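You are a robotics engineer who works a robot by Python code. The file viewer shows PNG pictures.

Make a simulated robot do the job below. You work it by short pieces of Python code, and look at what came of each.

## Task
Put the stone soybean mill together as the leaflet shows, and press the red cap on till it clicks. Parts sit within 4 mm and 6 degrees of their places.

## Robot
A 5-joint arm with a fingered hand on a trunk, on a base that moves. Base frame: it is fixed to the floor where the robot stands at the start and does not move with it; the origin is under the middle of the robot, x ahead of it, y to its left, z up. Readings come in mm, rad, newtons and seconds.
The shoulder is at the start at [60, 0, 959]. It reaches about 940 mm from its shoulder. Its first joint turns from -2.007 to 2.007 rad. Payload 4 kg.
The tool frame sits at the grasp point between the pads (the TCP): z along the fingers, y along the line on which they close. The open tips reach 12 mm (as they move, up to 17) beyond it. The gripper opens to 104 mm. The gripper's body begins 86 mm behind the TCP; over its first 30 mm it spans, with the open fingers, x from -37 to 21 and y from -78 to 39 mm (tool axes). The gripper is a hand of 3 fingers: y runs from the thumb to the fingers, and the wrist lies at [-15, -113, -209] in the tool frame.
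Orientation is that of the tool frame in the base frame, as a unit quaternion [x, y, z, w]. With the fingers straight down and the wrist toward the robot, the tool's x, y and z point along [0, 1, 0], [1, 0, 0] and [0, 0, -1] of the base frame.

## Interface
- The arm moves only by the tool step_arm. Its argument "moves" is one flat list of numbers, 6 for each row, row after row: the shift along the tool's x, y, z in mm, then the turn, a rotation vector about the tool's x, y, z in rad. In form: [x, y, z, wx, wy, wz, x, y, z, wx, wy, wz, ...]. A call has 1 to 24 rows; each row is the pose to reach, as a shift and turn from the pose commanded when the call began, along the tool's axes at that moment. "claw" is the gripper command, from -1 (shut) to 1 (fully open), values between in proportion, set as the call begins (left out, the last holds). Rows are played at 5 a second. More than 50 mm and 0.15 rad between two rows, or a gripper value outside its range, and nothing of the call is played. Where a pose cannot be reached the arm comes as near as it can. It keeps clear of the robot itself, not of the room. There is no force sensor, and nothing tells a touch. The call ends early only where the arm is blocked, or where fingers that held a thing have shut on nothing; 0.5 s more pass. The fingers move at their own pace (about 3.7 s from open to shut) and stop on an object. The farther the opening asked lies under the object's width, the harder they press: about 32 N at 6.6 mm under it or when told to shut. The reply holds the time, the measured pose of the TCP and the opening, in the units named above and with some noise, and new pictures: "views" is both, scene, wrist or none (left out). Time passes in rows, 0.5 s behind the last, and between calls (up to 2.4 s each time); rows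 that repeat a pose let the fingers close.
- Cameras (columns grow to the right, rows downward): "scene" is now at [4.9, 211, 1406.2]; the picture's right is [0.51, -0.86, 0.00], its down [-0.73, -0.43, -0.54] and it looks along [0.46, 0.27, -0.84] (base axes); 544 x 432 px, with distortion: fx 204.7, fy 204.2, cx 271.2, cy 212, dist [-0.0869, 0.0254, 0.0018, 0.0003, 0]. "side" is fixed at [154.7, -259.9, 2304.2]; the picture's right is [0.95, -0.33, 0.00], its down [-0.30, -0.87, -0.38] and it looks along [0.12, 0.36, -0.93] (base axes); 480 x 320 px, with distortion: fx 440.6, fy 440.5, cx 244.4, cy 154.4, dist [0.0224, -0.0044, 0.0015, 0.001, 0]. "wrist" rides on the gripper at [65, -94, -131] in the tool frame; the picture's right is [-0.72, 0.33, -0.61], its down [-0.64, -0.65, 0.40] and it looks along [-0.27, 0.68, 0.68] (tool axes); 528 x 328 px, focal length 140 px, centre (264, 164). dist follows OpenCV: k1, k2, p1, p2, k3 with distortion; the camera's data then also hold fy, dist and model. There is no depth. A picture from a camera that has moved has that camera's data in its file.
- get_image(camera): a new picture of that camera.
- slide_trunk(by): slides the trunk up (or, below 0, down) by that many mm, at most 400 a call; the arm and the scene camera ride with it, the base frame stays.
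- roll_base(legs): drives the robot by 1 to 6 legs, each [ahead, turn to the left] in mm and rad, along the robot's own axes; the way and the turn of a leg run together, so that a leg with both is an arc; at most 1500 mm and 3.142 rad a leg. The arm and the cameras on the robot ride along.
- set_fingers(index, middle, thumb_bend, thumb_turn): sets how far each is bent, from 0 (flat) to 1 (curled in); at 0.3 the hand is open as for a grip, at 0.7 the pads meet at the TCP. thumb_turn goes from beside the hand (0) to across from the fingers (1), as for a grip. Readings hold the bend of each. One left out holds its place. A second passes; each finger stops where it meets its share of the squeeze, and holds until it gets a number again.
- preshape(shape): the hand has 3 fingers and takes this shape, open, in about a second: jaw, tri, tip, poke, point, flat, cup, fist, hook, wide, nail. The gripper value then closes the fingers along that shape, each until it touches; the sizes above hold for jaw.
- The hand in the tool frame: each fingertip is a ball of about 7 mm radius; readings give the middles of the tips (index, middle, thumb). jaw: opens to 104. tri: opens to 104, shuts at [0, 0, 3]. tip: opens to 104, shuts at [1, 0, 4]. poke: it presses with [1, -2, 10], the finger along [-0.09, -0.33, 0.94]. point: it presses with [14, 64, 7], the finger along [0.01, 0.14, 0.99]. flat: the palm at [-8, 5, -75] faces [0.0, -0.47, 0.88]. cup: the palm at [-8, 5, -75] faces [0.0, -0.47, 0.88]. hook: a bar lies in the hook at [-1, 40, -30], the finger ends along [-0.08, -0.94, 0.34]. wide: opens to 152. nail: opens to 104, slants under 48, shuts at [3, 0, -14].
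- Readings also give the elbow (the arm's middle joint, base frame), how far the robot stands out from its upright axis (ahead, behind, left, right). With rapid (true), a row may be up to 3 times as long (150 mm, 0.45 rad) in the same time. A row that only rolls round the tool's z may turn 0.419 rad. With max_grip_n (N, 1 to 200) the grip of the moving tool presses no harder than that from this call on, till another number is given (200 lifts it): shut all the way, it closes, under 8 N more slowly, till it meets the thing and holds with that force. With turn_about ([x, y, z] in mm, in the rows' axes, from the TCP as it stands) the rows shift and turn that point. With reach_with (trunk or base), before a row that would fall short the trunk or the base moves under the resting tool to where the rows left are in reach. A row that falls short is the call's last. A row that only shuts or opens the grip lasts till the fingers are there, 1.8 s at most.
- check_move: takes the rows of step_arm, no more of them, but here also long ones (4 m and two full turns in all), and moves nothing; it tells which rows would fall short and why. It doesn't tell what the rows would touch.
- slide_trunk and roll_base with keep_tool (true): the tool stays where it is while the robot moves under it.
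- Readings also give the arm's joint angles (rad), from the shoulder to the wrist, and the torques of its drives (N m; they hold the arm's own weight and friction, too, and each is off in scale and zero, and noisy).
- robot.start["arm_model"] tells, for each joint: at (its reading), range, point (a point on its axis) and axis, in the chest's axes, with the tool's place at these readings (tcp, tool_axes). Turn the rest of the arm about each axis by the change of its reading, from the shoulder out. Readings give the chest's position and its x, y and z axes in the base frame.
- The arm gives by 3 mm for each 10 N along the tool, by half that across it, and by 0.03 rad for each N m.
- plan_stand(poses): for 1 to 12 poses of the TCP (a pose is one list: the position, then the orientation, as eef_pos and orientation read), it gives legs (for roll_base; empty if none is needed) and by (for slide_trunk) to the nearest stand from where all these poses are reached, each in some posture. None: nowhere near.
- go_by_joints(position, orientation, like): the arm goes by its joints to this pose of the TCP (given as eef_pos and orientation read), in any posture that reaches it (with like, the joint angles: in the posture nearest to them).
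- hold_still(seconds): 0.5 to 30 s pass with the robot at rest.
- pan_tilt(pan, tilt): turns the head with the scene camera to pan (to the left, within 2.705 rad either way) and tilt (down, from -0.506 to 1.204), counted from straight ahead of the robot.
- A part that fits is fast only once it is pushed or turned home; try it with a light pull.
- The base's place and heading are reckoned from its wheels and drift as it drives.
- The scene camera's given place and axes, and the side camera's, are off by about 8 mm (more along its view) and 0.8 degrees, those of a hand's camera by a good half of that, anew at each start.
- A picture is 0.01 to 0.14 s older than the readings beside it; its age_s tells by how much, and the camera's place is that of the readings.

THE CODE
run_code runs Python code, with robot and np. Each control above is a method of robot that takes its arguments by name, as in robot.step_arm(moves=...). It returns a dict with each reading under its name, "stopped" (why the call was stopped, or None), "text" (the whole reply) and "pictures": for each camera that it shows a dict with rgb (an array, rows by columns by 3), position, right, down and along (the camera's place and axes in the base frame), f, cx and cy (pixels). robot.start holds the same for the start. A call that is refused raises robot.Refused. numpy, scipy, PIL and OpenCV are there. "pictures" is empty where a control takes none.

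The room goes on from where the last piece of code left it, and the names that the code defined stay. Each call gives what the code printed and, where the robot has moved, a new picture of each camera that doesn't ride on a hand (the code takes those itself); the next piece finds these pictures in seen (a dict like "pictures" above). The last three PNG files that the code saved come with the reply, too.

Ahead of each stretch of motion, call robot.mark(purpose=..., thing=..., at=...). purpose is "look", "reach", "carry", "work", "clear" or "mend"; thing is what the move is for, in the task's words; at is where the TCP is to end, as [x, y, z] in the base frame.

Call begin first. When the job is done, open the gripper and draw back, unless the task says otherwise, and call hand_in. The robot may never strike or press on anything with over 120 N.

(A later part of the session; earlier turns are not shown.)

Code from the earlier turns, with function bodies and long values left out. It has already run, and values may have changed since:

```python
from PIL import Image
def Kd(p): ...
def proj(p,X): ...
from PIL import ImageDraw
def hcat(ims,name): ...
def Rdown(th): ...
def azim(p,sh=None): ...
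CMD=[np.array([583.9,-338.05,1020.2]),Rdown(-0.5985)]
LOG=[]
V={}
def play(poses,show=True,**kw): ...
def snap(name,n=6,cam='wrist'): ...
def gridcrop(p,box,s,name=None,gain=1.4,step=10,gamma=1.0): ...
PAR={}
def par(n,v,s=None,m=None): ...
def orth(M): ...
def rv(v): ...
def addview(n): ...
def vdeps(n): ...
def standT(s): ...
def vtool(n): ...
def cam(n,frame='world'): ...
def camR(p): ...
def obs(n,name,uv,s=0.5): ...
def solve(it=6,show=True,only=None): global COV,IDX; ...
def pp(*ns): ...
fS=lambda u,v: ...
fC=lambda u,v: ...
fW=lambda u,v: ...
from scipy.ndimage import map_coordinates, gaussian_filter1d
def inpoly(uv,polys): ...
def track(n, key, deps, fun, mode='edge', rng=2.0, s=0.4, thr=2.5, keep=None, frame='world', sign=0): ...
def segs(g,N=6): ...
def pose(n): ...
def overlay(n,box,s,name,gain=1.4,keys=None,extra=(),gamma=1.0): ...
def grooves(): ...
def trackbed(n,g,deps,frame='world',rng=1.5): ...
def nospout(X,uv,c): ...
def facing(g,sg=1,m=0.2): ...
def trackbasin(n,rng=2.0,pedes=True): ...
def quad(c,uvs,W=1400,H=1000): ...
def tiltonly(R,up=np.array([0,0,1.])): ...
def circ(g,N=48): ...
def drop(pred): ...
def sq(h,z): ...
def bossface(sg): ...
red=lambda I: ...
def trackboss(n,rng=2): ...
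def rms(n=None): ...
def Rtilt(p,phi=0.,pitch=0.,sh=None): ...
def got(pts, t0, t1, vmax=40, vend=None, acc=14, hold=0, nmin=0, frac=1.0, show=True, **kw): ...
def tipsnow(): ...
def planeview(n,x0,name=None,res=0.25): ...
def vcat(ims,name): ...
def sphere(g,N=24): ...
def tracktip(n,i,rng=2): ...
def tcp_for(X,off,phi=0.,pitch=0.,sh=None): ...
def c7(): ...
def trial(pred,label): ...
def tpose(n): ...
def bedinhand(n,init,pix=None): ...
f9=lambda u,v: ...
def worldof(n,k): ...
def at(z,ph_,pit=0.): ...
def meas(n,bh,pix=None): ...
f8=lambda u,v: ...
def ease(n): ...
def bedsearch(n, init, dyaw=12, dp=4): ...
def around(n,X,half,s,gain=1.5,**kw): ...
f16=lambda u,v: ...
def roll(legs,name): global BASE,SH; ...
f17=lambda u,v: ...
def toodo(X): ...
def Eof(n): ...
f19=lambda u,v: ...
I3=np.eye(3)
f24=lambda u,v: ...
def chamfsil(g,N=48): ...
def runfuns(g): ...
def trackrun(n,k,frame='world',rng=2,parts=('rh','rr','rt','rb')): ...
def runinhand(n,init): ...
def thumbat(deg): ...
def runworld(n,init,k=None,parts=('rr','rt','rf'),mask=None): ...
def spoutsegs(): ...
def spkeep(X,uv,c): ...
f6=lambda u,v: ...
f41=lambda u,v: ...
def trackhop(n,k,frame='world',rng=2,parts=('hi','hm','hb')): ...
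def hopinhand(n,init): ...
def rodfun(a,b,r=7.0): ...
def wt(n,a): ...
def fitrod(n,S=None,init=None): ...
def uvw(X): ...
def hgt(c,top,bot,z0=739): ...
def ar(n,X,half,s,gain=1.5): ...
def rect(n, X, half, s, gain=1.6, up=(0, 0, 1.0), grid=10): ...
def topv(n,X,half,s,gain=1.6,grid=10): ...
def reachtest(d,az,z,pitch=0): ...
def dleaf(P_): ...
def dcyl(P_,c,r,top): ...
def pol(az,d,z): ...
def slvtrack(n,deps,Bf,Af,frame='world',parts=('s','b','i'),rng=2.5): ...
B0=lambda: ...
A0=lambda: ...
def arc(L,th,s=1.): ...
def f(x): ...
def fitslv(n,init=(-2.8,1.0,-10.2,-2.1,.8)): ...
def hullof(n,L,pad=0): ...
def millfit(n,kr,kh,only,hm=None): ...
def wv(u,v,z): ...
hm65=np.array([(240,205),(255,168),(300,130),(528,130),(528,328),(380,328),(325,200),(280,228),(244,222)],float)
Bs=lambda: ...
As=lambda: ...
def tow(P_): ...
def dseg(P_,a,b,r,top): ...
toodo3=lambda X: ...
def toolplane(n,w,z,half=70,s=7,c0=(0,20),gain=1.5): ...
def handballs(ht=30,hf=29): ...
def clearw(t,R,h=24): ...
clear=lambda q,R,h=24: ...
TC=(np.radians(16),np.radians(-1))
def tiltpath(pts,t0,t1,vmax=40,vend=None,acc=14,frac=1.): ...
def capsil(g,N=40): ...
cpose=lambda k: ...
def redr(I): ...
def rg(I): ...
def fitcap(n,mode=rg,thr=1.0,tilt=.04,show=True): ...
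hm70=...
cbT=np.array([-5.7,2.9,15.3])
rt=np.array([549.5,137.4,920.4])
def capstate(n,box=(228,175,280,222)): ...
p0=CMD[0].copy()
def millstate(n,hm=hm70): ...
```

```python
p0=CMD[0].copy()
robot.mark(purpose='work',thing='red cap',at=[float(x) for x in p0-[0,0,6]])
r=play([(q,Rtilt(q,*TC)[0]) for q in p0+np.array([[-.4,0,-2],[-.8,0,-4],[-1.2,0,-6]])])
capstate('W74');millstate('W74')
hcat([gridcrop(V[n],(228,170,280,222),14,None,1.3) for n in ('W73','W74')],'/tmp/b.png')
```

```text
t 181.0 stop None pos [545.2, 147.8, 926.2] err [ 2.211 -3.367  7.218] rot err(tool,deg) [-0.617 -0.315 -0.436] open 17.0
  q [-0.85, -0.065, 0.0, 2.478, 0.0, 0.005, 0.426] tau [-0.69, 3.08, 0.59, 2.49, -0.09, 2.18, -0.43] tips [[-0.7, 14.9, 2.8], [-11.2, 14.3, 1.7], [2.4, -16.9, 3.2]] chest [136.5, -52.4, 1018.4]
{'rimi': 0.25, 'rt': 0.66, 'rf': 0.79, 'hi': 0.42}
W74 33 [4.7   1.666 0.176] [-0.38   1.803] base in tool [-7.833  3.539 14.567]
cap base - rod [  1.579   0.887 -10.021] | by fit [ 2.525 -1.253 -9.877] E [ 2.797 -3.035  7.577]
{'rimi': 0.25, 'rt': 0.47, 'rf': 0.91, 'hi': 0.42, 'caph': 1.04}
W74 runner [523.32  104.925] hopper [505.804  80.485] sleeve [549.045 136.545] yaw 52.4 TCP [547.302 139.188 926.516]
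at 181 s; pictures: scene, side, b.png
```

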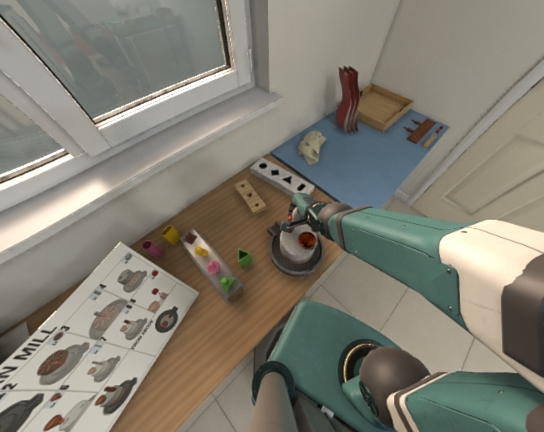

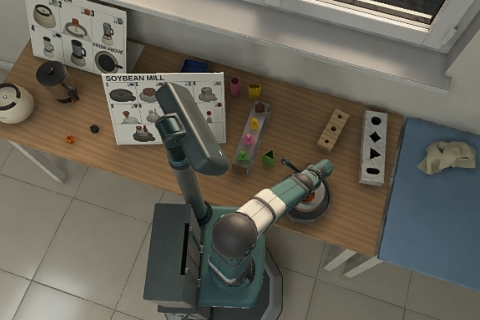

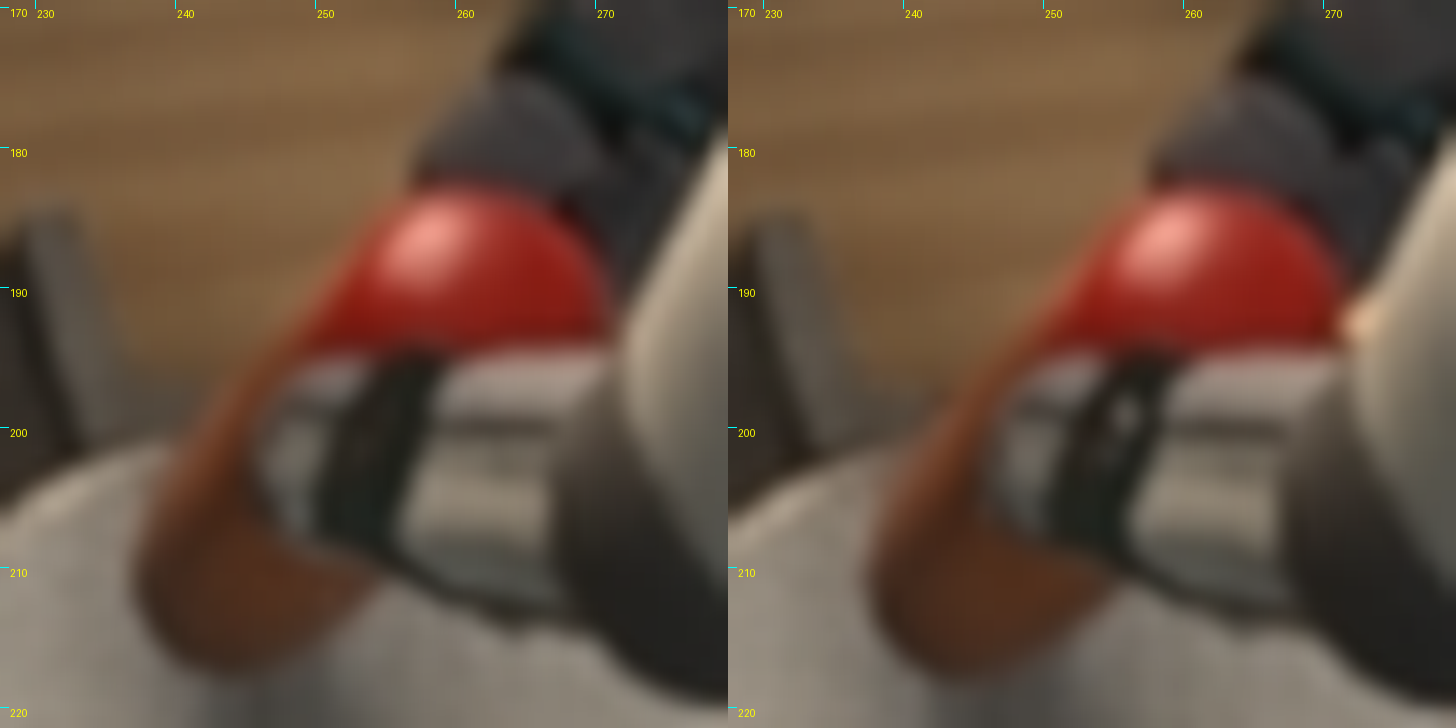

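```python
p0=CMD[0].copy();pe=np.r_[p0[:2]+[1.6,0],933.5]
robot.mark(purpose='work',thing='red cap',at=[float(x) for x in pe])
r=play([(q,Rtilt(q,*TC)[0]) for q in [p0+(pe-p0)*s for s in (.25,.52,.75,.9,1)]],max_grip_n=18)
capstate('W75');millstate('W75')
hcat([gridcrop(V[n],(228,170,280,222),11,None,1.3) for n in ('W72','W74','W75')],'/tmp/b.png')
print([robot.get_image(camera='wrist').get('joint torques') for _ in range(3)])
```

```text
t 182.5 stop None pos [545.9, 146.9, 931.4] err [ 1.311 -4.267 -2.1  ] rot err(tool,deg) [ 0.04  -0.253 -0.373] open 17.4
  q [-0.85, -0.082, 0.0, 2.468, 0.0, 0.045, 0.424] tau [0.0, -5.64, 0.22, -6.15, -0.1, -0.69, -0.1] tips [[4.9, 16.4, 4.1], [-11.0, 16.0, 3.7], [2.4, -16.9, 3.2]] chest [137.4, -50.2, 1018.5]
{'rimi': 0.27, 'rt': 0.69, 'rf': 0.41, 'hi': 0.27}
W75 36 [2.749 3.279 0.2  ] [-1.051  1.825] base in tool [-5.474  3.259 15.214]
cap base - rod [ 1.59  -0.212 -4.698] | by fit [ 1.916  0.031 -4.547] E [ 1.39  -4.052 -1.586]
{'rimi': 0.25, 'rt': 0.67, 'rf': 0.48, 'hi': 0.26, 'caph': 1.15}
W75 runner [523.742 104.777] hopper [506.077  80.353] sleeve [549.376 136.998] yaw 52.6 TCP [547.779 138.094 932.045]
[None, None, None]
at 183 s; pictures: scene, side, b.png
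```

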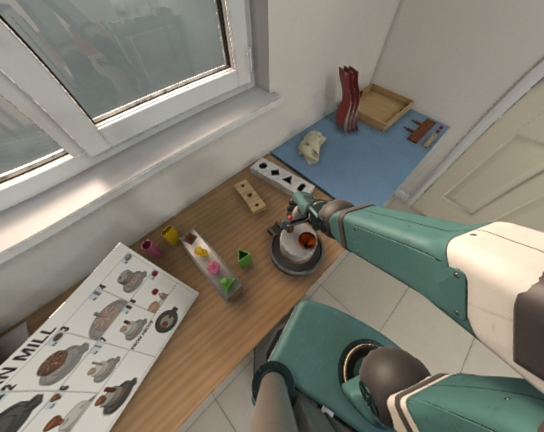

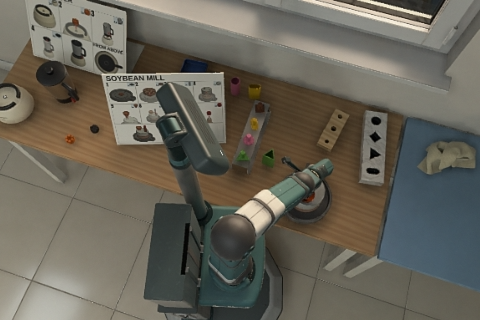

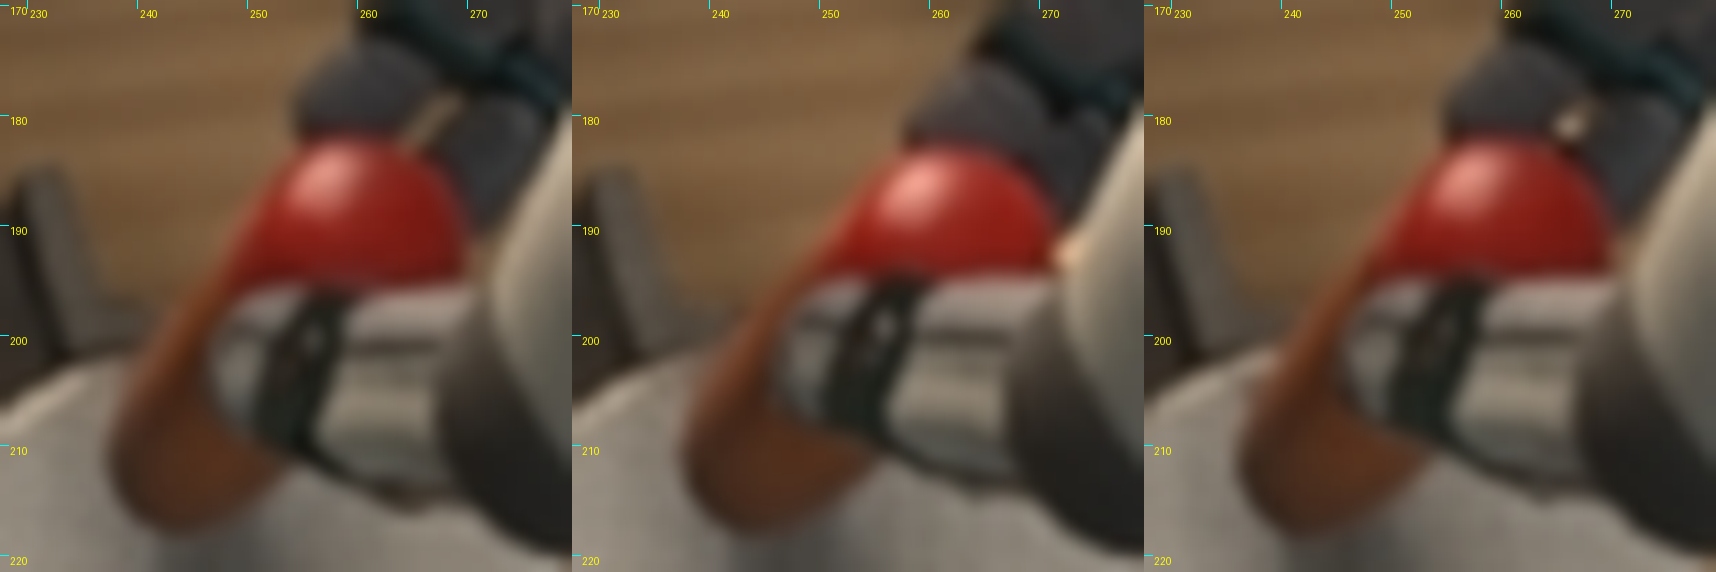

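```python
p0=CMD[0].copy();pe=p0+[-.6,0,3]
robot.mark(purpose='work',thing='red cap',at=[float(x) for x in pe])
r=play([(q,Rtilt(q,*TC)[0]) for q in [p0+(pe-p0)*s for s in (.5,1)]])
capstate('W76');millstate('W76')
hcat([gridcrop(V[n],(228,170,280,222),11,None,1.3) for n in ('W71','W75','W76')],'/tmp/b.png')
```

```text
t 183.3 stop None pos [546.2, 146.3, 934.7] err [ 2.211 -4.867 -1.8  ] rot err(tool,deg) [-0.131 -0.265 -0.358] open 17.4
  q [-0.85, -0.089, 0.0, 2.468, 0.0, 0.051, 0.424] tau [-0.51, -6.44, 0.43, -5.96, -0.06, -0.7, -0.06] tips [[4.3, 14.3, 3.5], [-10.7, 15.1, 2.4], [3.8, -17.0, 2.9]] chest [137.4, -50.2, 1018.5]
{'rimi': 0.22, 'rt': 0.62, 'rf': 0.31, 'hi': 0.25}
W76 36 [2.254 3.456 0.131] [-1.669  0.54 ] base in tool [-5.26   3.12  15.348]
cap base - rod [ 0.788 -0.112 -1.956] | by fit [ 0.943  0.35  -1.878] E [ 1.156 -3.987 -1.849]
{'rimi': 0.22, 'rt': 0.67, 'rf': 0.31, 'hi': 0.25, 'caph': 0.98}
W76 runner [523.685 104.503] hopper [506.075  80.219] sleeve [549.536 136.902] yaw 52.5 TCP [546.937 137.953 934.709]
at 183 s; pictures: scene, side, b.png
```

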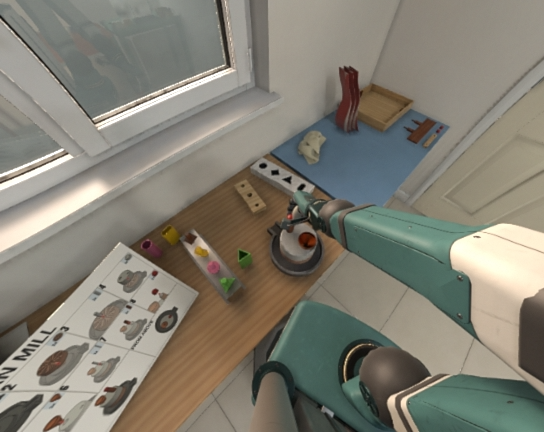

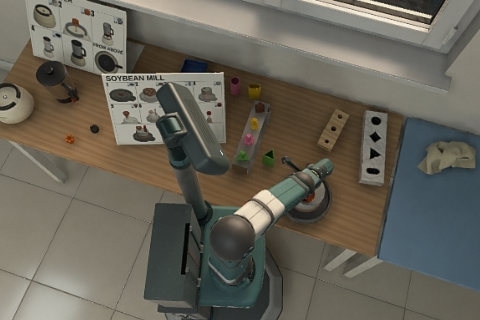

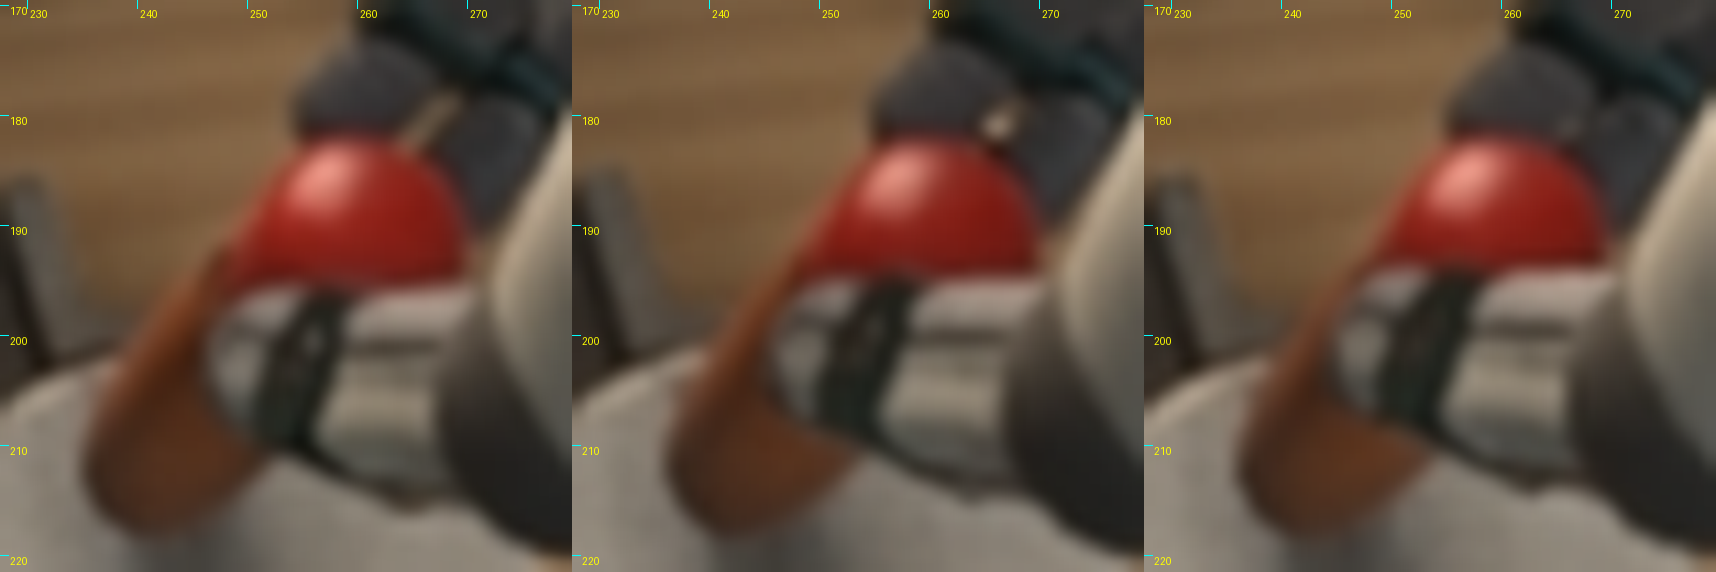

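```python
p0=CMD[0].copy();dr=np.array([np.cos(.92),np.sin(.92),0])
robot.mark(purpose='work',thing='red cap',at=[float(x) for x in p0+3.5*dr+[0,0,7]])
r=play([(q,Rtilt(q,*TC)[0]) for q in [p0+[0,0,2.5],p0+[0,0,5]+.5*dr,p0+[0,0,6.5]+2*dr,p0+[0,0,7]+3.5*dr]],max_grip_n=12)
capstate('W77');millstate('W77')
exs=[rodfun(As,Bs,12.3),circ(lambda:(Bs(),I3,0,12.1),24)]
hcat([overlay(n,(228,175,275,222),13,None,1.3,keys=[],extra=exs) for n in ('W71','W76','W77')],'/tmp/b.png')
hcat([rect(n,rt-[0,0,20],35,8,1.3) for n in ('W71','W76','W77')],'/tmp/c.png')
```

```text
t 184.5 stop None pos [547.6, 150.3, 941.6] err [ 1.49  -3.652 -1.9  ] rot err(tool,deg) [-0.014 -0.268 -0.217] open 17.7
  q [-0.853, -0.099, 0.0, 2.449, 0.0, 0.08, 0.428] tau [-0.71, -6.86, 0.15, -6.83, -0.1, -0.59, 0.01] tips [[4.4, 16.6, 3.7], [-10.7, 15.1, 2.4], [5.0, -17.6, 3.3]] chest [137.5, -50.2, 1018.5]
{'rimi': 0.23, 'rt': 0.7, 'rf': 0.7, 'hi': 0.31}
W77 35 [2.112 3.799 0.114] [-1.979  0.449] base in tool [-4.985  3.241 15.445]
cap base - rod [2.516 2.571 5.73 ] | by fit [2.749 3.34  5.791] E [ 0.749 -4.072 -1.159]
{'rimi': 0.21, 'rt': 0.57, 'rf': 0.64, 'hi': 0.33, 'caph': 0.87}
W77 runner [523.78  105.096] hopper [506.234  80.389] sleeve [549.699 136.821] yaw 52.4 TCP [548.805 141.004 942.498]
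at 184 s; pictures: scene, side, b.png, c.png
```

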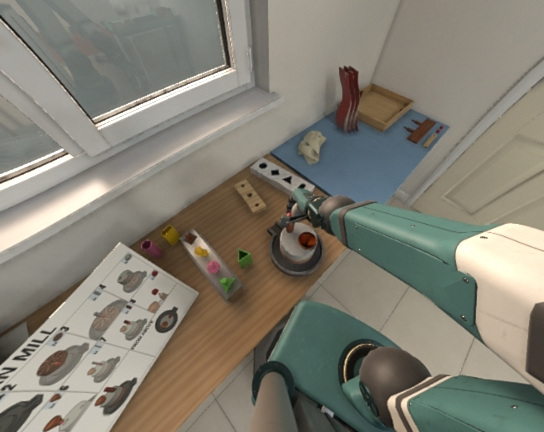

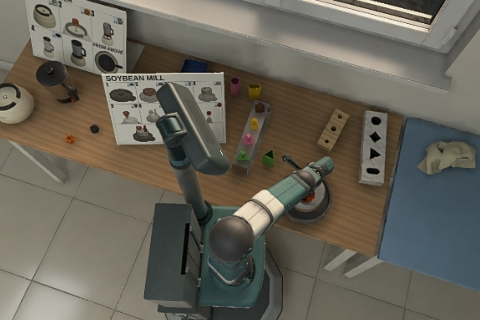

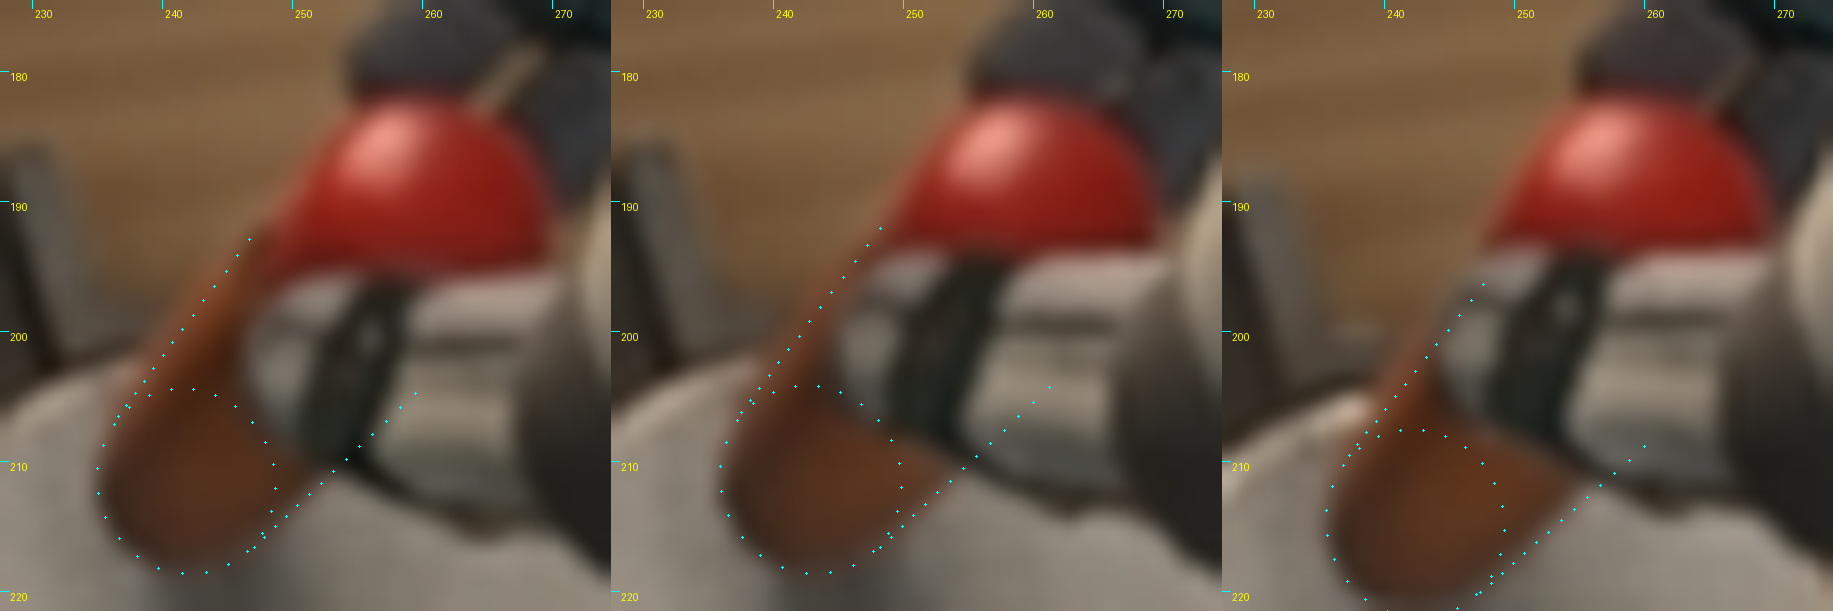

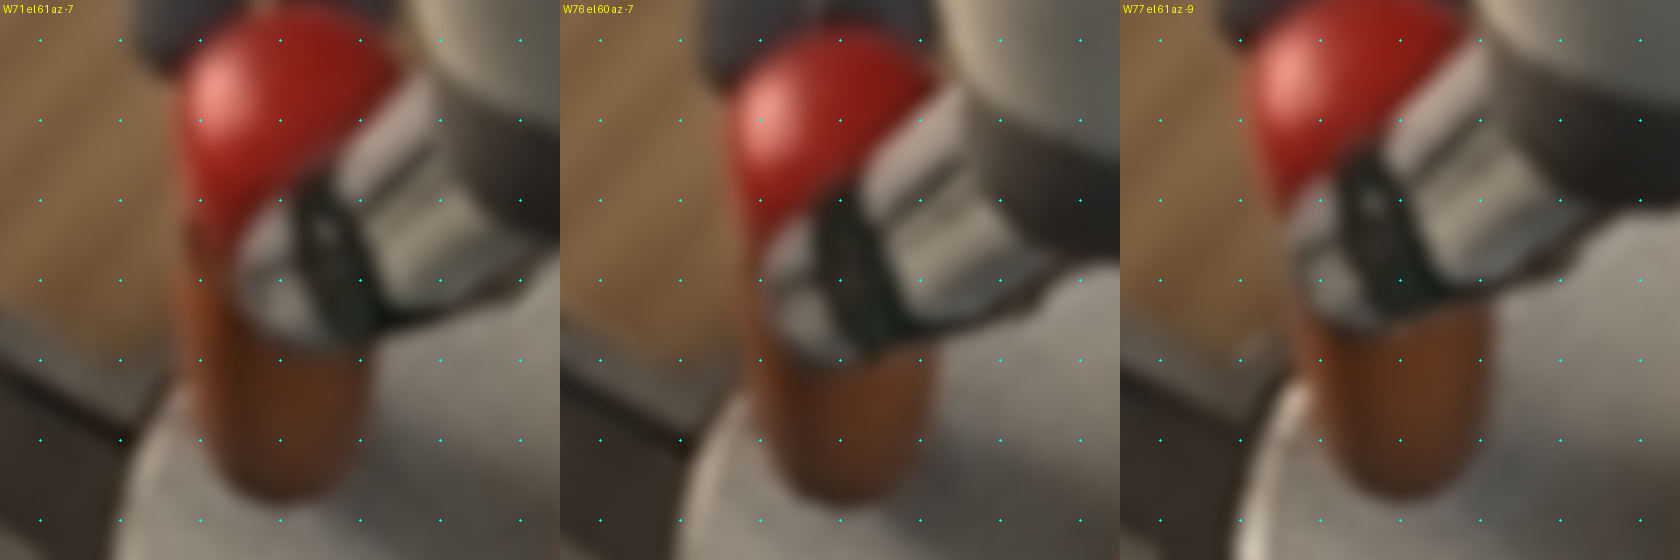

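```python
r=robot.get_image(camera='wrist');print(r.keys(),r['text'])
def prof(n,z0,z1):
    c=cam(n);X=np.array([549.5,136.8,0]);v=(X-c['position'])*[1,1,0];v/=np.linalg.norm(v);e=np.array([-v[1],v[0],0])
    s=np.arange(-18,18.01,.1);Z=np.linspace(z0,z1,8);P_=X+s[None,:,None]*e+Z[:,None,None]*np.array([0,0,1.])
    uv=proj(c,P_.reshape(-1,3)).reshape(8,-1,2)
    I=np.stack([map_coordinates(c['rgb'][...,k].astype(float),[uv[...,1],uv[...,0]],order=3) for k in range(3)],-1).mean(0)
    G=gaussian_filter1d(I[:,1],6,order=1);o=[]
    for m,sg in ((s<-8,-1),(s>8,1)):
        w=np.maximum(sg*G[m]-.4*(sg*G[m]).max(),0);o.append(round(float((w*s[m]).sum()/w.sum()),2))
    return o
for n in ('W70','W71','W72','W73','W74','W75','W76','W77'):print(n,prof(n,857,865),prof(n,865,875),prof(n,875,883))
rows=[]
for L in LOG[-34:]:
    q=L['joint angles'];print(L['time_s'],np.round(np.array(q)[[1,3,5,6]],2),np.array(L['joint torques'])[[1,3,5,6]],L['opening'])
```

```text
dict_keys(['stopped', 'text', 'taken', 'pictures']) taken
W70 [-13.39, 13.29] [-13.0, 11.23] [-12.98, 10.85]
W71 [-12.89, 12.08] [-12.68, 11.3] [-12.74, 10.67]
W72 [-12.91, 11.1] [-12.86, 10.44] [-13.42, 11.01]
W73 [-12.98, 12.29] [-12.92, 10.6] [-13.06, 11.38]
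W74 [-13.32, 10.98] [-13.35, 10.45] [-13.63, 11.25]
W75 [-12.62, 12.81] [-12.65, 11.68] [-12.7, 10.97]
W76 [-13.05, 12.83] [-12.86, 10.99] [-13.03, 11.12]
W77 [-12.51, 13.62] [-12.56, 12.28] [-12.26, 11.15]
122.3 [ 0.8   1.44  0.25 -0.  ] [-19.92  -7.16  -0.64  -0.02] 31.2
124.2 [ 0.81  1.44  0.25 -0.  ] [-20.41  -6.65  -0.46  -0.06] 4.4
125.7 [ 0.72  1.41  0.37 -0.  ] [-19.82  -7.26  -0.68  -0.15] 5.2
128.2 [ 0.16  2.08  0.26 -0.  ] [-11.49  -7.15  -0.79  -0.06] 5.1
129.5 [ 0.18  2.09  0.23 -0.01] [-11.81  -7.14  -0.71  -0.14] 5.1
130.7 [ 0.2   2.11  0.19 -0.  ] [-12.48  -6.86  -0.82  -0.11] 5.2
131.8 [ 0.22  2.12  0.16 -0.  ] [-12.13  -6.91  -0.78  -0.02] 4.8
132.8 [ 0.23  2.13  0.14 -0.  ] [-11.93  -6.    -0.75  -0.11] 4.8
133.6 [ 0.24  2.12  0.13 -0.  ] [-9.14 -4.93  0.02 -0.2 ] 5.0
135.8 [ 0.14  2.06  0.3  -0.  ] [-11.23  -6.71  -0.63  -0.01] 44.3
139.7 [ 0.14  2.06  0.3  -0.  ] [-10.76  -7.19  -0.54  -0.07] 44.3
144.2 [ 0.59  1.83  0.07 -0.01] [-16.08  -5.95  -0.74  -0.12] 44.3
145.4 [ 0.68  1.82 -0.   -0.  ] [-17.26  -5.47  -0.67  -0.17] 39.2
147.1 [ 0.68  1.82 -0.   -0.  ] [-16.93  -5.48  -0.67  -0.07] 18.9
150.4 [-0.26  2.36  0.39  0.  ] [-4.9  -6.88 -0.53 -0.08] 18.9
154.4 [-0.25  2.36  0.39 -0.  ] [-4.32 -6.92 -0.66 -0.04] 18.8
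156.0 [-0.27  2.44  0.33  0.  ] [-2.96 -7.   -0.77 -0.07] 18.9
157.4 [-0.24  2.47  0.26  0.  ] [-3.82 -6.56 -0.64 -0.15] 18.9
159.3 [-0.1   2.55  0.05  0.  ] [-5.25 -6.06 -0.64 -0.11] 18.9
162.2 [-0.2   2.46  0.24  0.  ] [-4.42 -6.78 -0.68 -0.04] 35.1
165.7 [1.02 1.18 0.23 0.44] [-22.32  -6.61  -0.84   0.  ] 32.3
167.5 [1.13 1.06 0.23 0.44] [-23.48  -7.33  -0.59  -0.18] 32.3
167.9 [1.14 1.06 0.23 0.44] [-20.42  -6.03  -0.38  -0.15] 32.4
169.2 [1.14 1.06 0.23 0.44] [-20.89  -5.55  -0.17  -0.14] 20.5
171.1 [0.99 1.22 0.22 0.43] [-21.92  -6.97  -0.65  -0.12] 18.9
174.7 [-0.16  2.42  0.17  0.43] [-5.72 -6.56 -0.65 -0.15] 18.8
176.0 [-0.16  2.42  0.17  0.43] [-5.97 -6.38 -0.76 -0.1 ] 18.8
177.5 [-0.11  2.46  0.08  0.43] [-6.22 -6.22 -0.83 -0.1 ] 19.0
178.6 [-0.08  2.47  0.04  0.43] [-6.11 -5.99 -0.69 -0.03] 19.1
180.0 [-0.07  2.48  0.02  0.43] [-3.27 -2.44  0.6  -0.3 ] 16.7
181.0 [-0.06  2.48  0.    0.43] [ 3.08  2.49  2.18 -0.43] 17.0
182.5 [-0.08  2.47  0.04  0.42] [-5.64 -6.15 -0.69 -0.1 ] 17.4
183.3 [-0.09  2.47  0.05  0.42] [-6.44 -5.96 -0.7  -0.06] 17.4
184.5 [-0.1   2.45  0.08  0.43] [-6.86 -6.83 -0.59  0.01] 17.7
at 184 s; pictures: none, as the robot has not moved
```

```python
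BLw,BRw,TLw=np.array([-81,536,739.]),PAR['L_BR2'],np.array([-34,688,999.])
def leaf(n,a0,a1,b0,b1,s=6,gain=1.2):
    c=cam(n);A=np.linspace(a0,a1,int((a1-a0)*424*s));B=np.linspace(b1,b0,int((b1-b0)*305*s))
    P_=BLw+A[None,:,None]*(BRw-BLw)+B[:,None,None]*(TLw-BLw);uv=proj(c,P_.reshape(-1,3)).reshape(len(B),len(A),2)
    I=np.stack([map_coordinates(c['rgb'][...,k].astype(float),[uv[...,1],uv[...,0]],order=3) for k in range(3)],-1)
    im=Image.fromarray(np.clip(I*gain,0,255).astype(np.uint8));ImageDraw.Draw(im).text((2,2),n,fill=(255,0,0));return im
def best(a,b,k=3):
    X=BLw+a*(BRw-BLw)+b*(TLw-BLw);o=[]
    for n in V:
        if 'v_'+n not in PAR:continue
        c=cam(n);uv=proj(c,X);H,W=c['rgb'].shape[:2]
        if (X-c['position'])@c['along']>10 and 12<uv[0]<W-12 and 12<uv[1]<H-12 and not(V[n]['cam']=='wrist' and uv[0]>255 and uv[1]>130 and (uv[1]<225 or uv[0]>370)):
            J=np.array([proj(c,X+(BRw-BLw)/424)-uv,proj(c,X+(TLw-BLw)/305)-uv]);o.append((round(np.linalg.svd(J)[1][1],2),n))
    o.sort(reverse=True);print(o[:6]);return [n for _,n in o[:k]]
hcat([leaf(n,.14,.40,0,.33,5.5) for n in best(.27,.17)],'/tmp/a.png')
hcat([leaf(n,.74,1.0,.29,.62,5.5) for n in best(.87,.45)],'/tmp/b.png')
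```

```text
[(np.float64(0.3), 'W60'), (np.float64(0.3), 'S71'), (np.float64(0.3), 'S70'), (np.float64(0.28), 'C9'), (np.float64(0.28), 'C6'), (np.float64(0.28), 'C5')]
[(np.float64(0.32), 'S66'), (np.float64(0.32), 'S65'), (np.float64(0.32), 'S62'), (np.float64(0.32), 'S61'), (np.float64(0.31), 'S71'), (np.float64(0.31), 'S70')]
at 184 s; pictures: a.png, b.png
```

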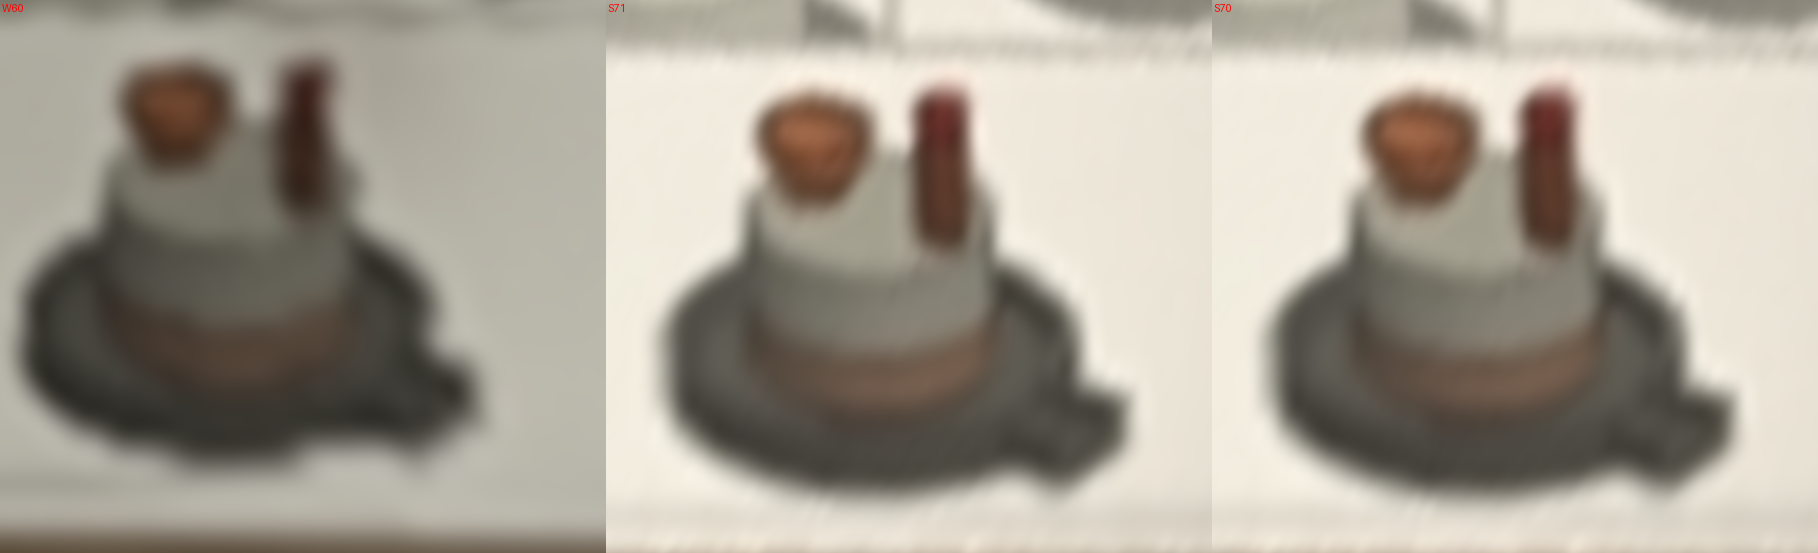

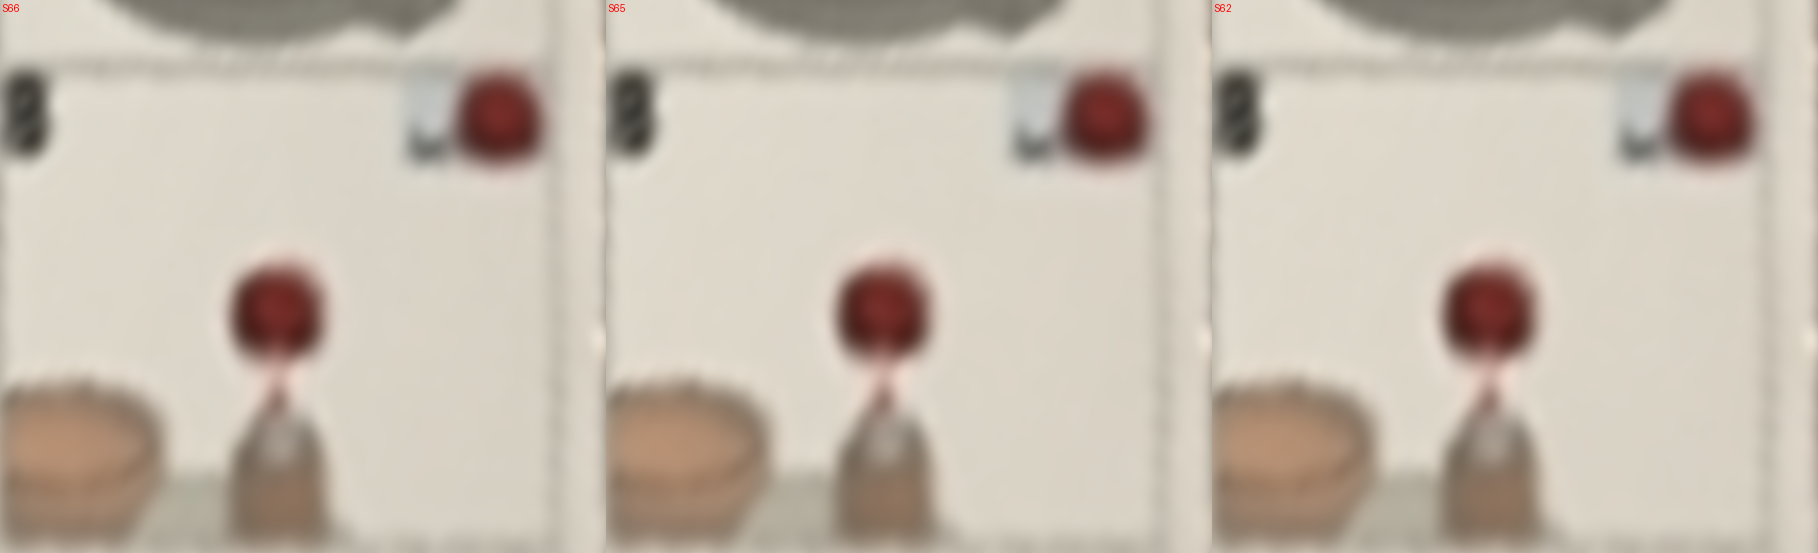

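```python
pc=np.array([544.0,151.3,930.8]);p0=CMD[0].copy()
robot.mark(purpose='work',thing='red cap',at=[float(x) for x in pc])
P_=[np.r_[(p0[:2]+pc[:2])/2,942.8],np.r_[pc[:2],941.5],np.r_[pc[:2],939],np.r_[pc[:2],936],np.r_[pc[:2],933],pc]
r=play([(q,Rtilt(q,*TC)[0]) for q in P_])
capstate('W78');millstate('W78')
hcat([rect(n,rt-[0,0,20],35,8,1.3) for n in ('W73','W75','W78')],'/tmp/c.png')
```

```text
t 186.0 stop None pos [545.9, 147.6, 930.0] err [ 1.9 -3.7 -0.8] rot err(tool,deg) [-0.061 -0.18  -0.332] open 17.7
  q [-0.852, -0.079, 0.0, 2.475, 0.0, 0.031, 0.426] tau [-1.46, -6.4, 0.52, -5.51, -0.1, -0.34, -0.08] tips [[4.4, 16.6, 3.7], [-10.7, 15.1, 2.4], [5.0, -17.6, 3.3]] chest [137.5, -50.2, 1018.5]
{'rimi': 0.2, 'rt': 0.9, 'rf': 0.51, 'hi': 0.31}
W78 37 [1.924 3.825 0.195] [-2.018  1.569] base in tool [-4.682  2.99  15.44 ]
cap base - rod [ 0.321  0.298 -6.741] | by fit [ 0.265  1.318 -6.598] E [ 0.661 -3.712 -0.937]
{'rimi': 0.2, 'rt': 0.62, 'rf': 0.59, 'hi': 0.27, 'caph': 1.37}
W78 runner [523.601 104.972] hopper [506.381  80.154] sleeve [549.694 137.128] yaw 52.8 TCP [546.58  138.559 930.165]
at 186 s; pictures: scene, side, c.png
```

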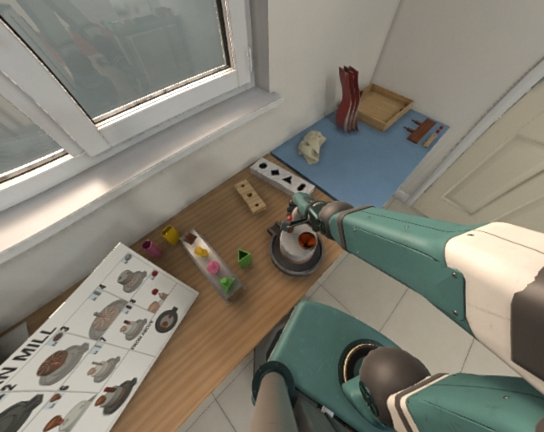

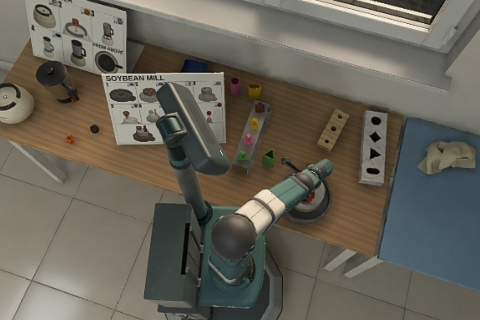

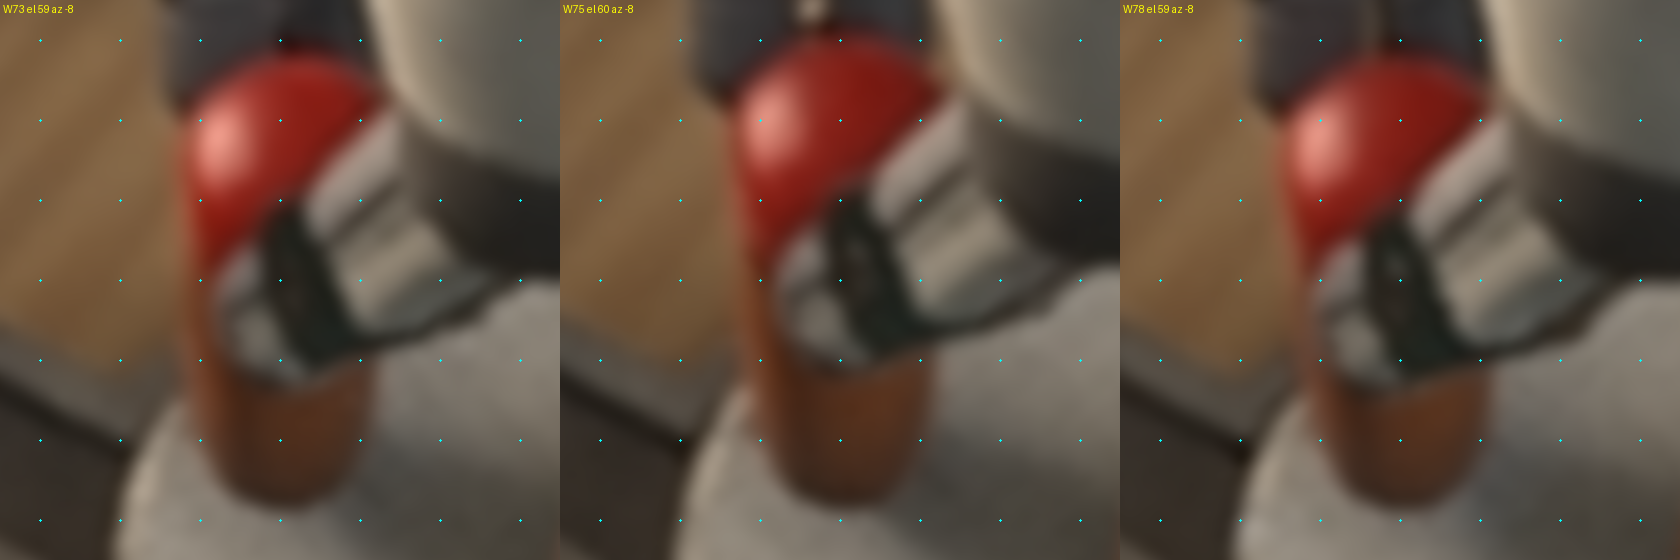

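```python
E5=np.array([.8,-3.2,-1.8]);pT,RT,_=tcp_for(toodo(rt),[-2.35,1.5,0]);pT=pT-E5;pT[2]=953;print(pT)
p0=CMD[0].copy()
robot.mark(purpose='reach',thing='red cap',at=[float(x) for x in pT])
zs=[1,1.5,3,7,13,18,21,pT[2]-p0[2]];ss=[0,0,.03,.15,.38,.63,.86,1]
P_=[]
for z,s in zip(zs,ss):
    q=np.r_[p0[:2]+(pT-p0)[:2]*s,p0[2]+z];P_.append((q,Rtilt(q,TC[0]*(1-s),TC[1]*(1-s))[0]))
r=play(P_,claw=-0.38)
snap('W79',12);addview('W79');snap('S79',10,'scene');addview('S79')
millstate('W79',hm65)
hcat([gridcrop(V['W79'],(215,165,285,228),10,None,1.3),rect('W79',rt-[0,0,15],40,8,1.3)],'/tmp/b.png')
```

```text
[544.501 150.943 953.   ]
t 188.1 stop None pos [546.2, 147.2, 951.1] err [ 1.699 -3.743 -1.9  ] rot err(tool,deg) [ 0.324 -0.584 -0.494] open 31.3
  q [-0.883, -0.091, 0.0, 2.36, 0.0, 0.232, -0.012] tau [-0.44, -6.38, 0.08, -6.47, -0.04, -0.61, -0.09] tips [[6.4, 23.6, 4.6], [-10.6, 22.1, 4.0], [0.9, -23.9, 2.7]] chest [137.3, -50.2, 1018.5]
{'rimi': 0.22, 'rt': 0.44, 'rf': 1.05, 'hi': 0.35}
W79 runner [523.333 105.03 ] hopper [506.318  80.464] sleeve [550.189 137.156] yaw 52.3 TCP [547.331 138.719 951.133]
at 188 s; pictures: scene, side, b.png
```

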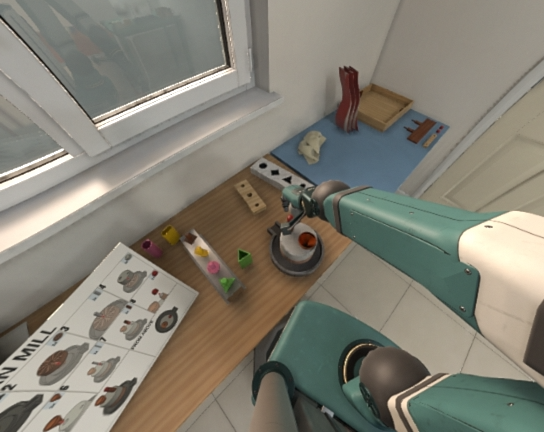

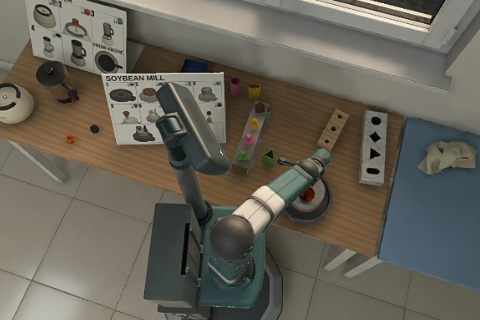

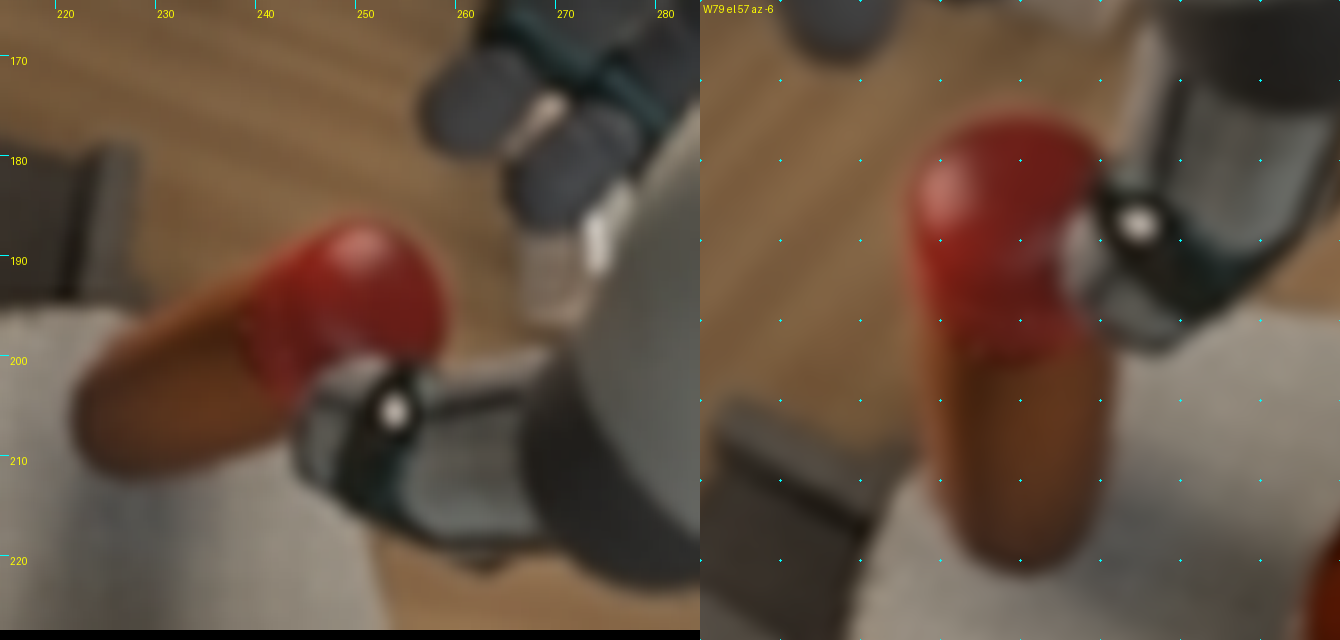

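```python
def capworld(n,mask):
    k='capw_'+n;par(k,[549.6,137.4,914,0,0],[.3,1.,5,.02,.02]);m0=V[n].get('mask',[]);V[n]['mask']=mask
    for it in range(3):m=track(n,'capw',[k,'capg'],capsil(lambda:cpose(k),60),mode=rg,thr=1,rng=3-.5*it,s=.5);solve(2,False,only=[k])
    V[n]['mask']=m0;print(n,m,PAR[k][:3],np.degrees(PAR[k][3:]));return PAR[k][:3]
cw_=capworld('W79',[np.array([(242,209),(244,202),(249,198.5),(275,197),(275,230),(245,225)],float)])
t,R=vtool('W79');print('cap in tool',R.T@(cw_+[0,0,22]-t))
d=cw_+[0,0,22]-(t+R@[-2.35,1.5,14]);d[2]=0;print(d)
p0=CMD[0].copy();pe=np.r_[(p0+d*.7)[:2],944.5]
robot.mark(purpose='work',thing='red cap',at=[float(x) for x in pe-[0,0,6]])
r=play([(q,Rdown(azim(q))) for q in [p0+(pe-p0)*s for s in (.05,.12,.22,.35,.52,.75,1)]],claw=-0.85,max_grip_n=32)
snap('W80',12);addview('W80');millstate('W80',hm70)
t,R=vtool('W80');print('cap in tool',R.T@(cw_+[0,0,22]-t))
hcat([overlay('W79',(215,165,285,228),9,None,1.3,keys=['capw']),gridcrop(V['W80'],(215,165,285,228),9,None,1.3),rect('W80',rt-[0,0,15],40,7,1.3)],'/tmp/b.png')
```

```text
W79 41 [549.444 138.142 915.661] [-0.51  -0.057]
cap in tool [-1.448  1.624 13.474]
[-0.339  0.85   0.   ]
t 190.6 stop None pos [546.3, 146.7, 944.2] err [ 2.037 -4.838 -0.3  ] rot err(tool,deg) [ 0.34  -0.328 -0.307] open 8.3
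  q [-0.885, -0.077, 0.0, 2.37, 0.0, 0.208, -0.009] tau [-0.27, -5.18, 0.36, -5.46, -0.01, -0.33, -0.08] tips [[7.1, 11.6, 4.0], [-10.6, 10.1, 4.2], [0.3, -11.8, 3.1]] chest [137.2, -50.3, 1018.6]
{'rimi': 0.18, 'rt': 0.63, 'rf': 0.75, 'hi': 0.41}
W80 runner [523.537 104.934] hopper [506.318  80.097] sleeve [550.205 136.938] yaw 52.3 TCP [547.025 138.987 944.523]
cap in tool [-1.907  1.712  6.862]
at 191 s; pictures: scene, side, b.png
```

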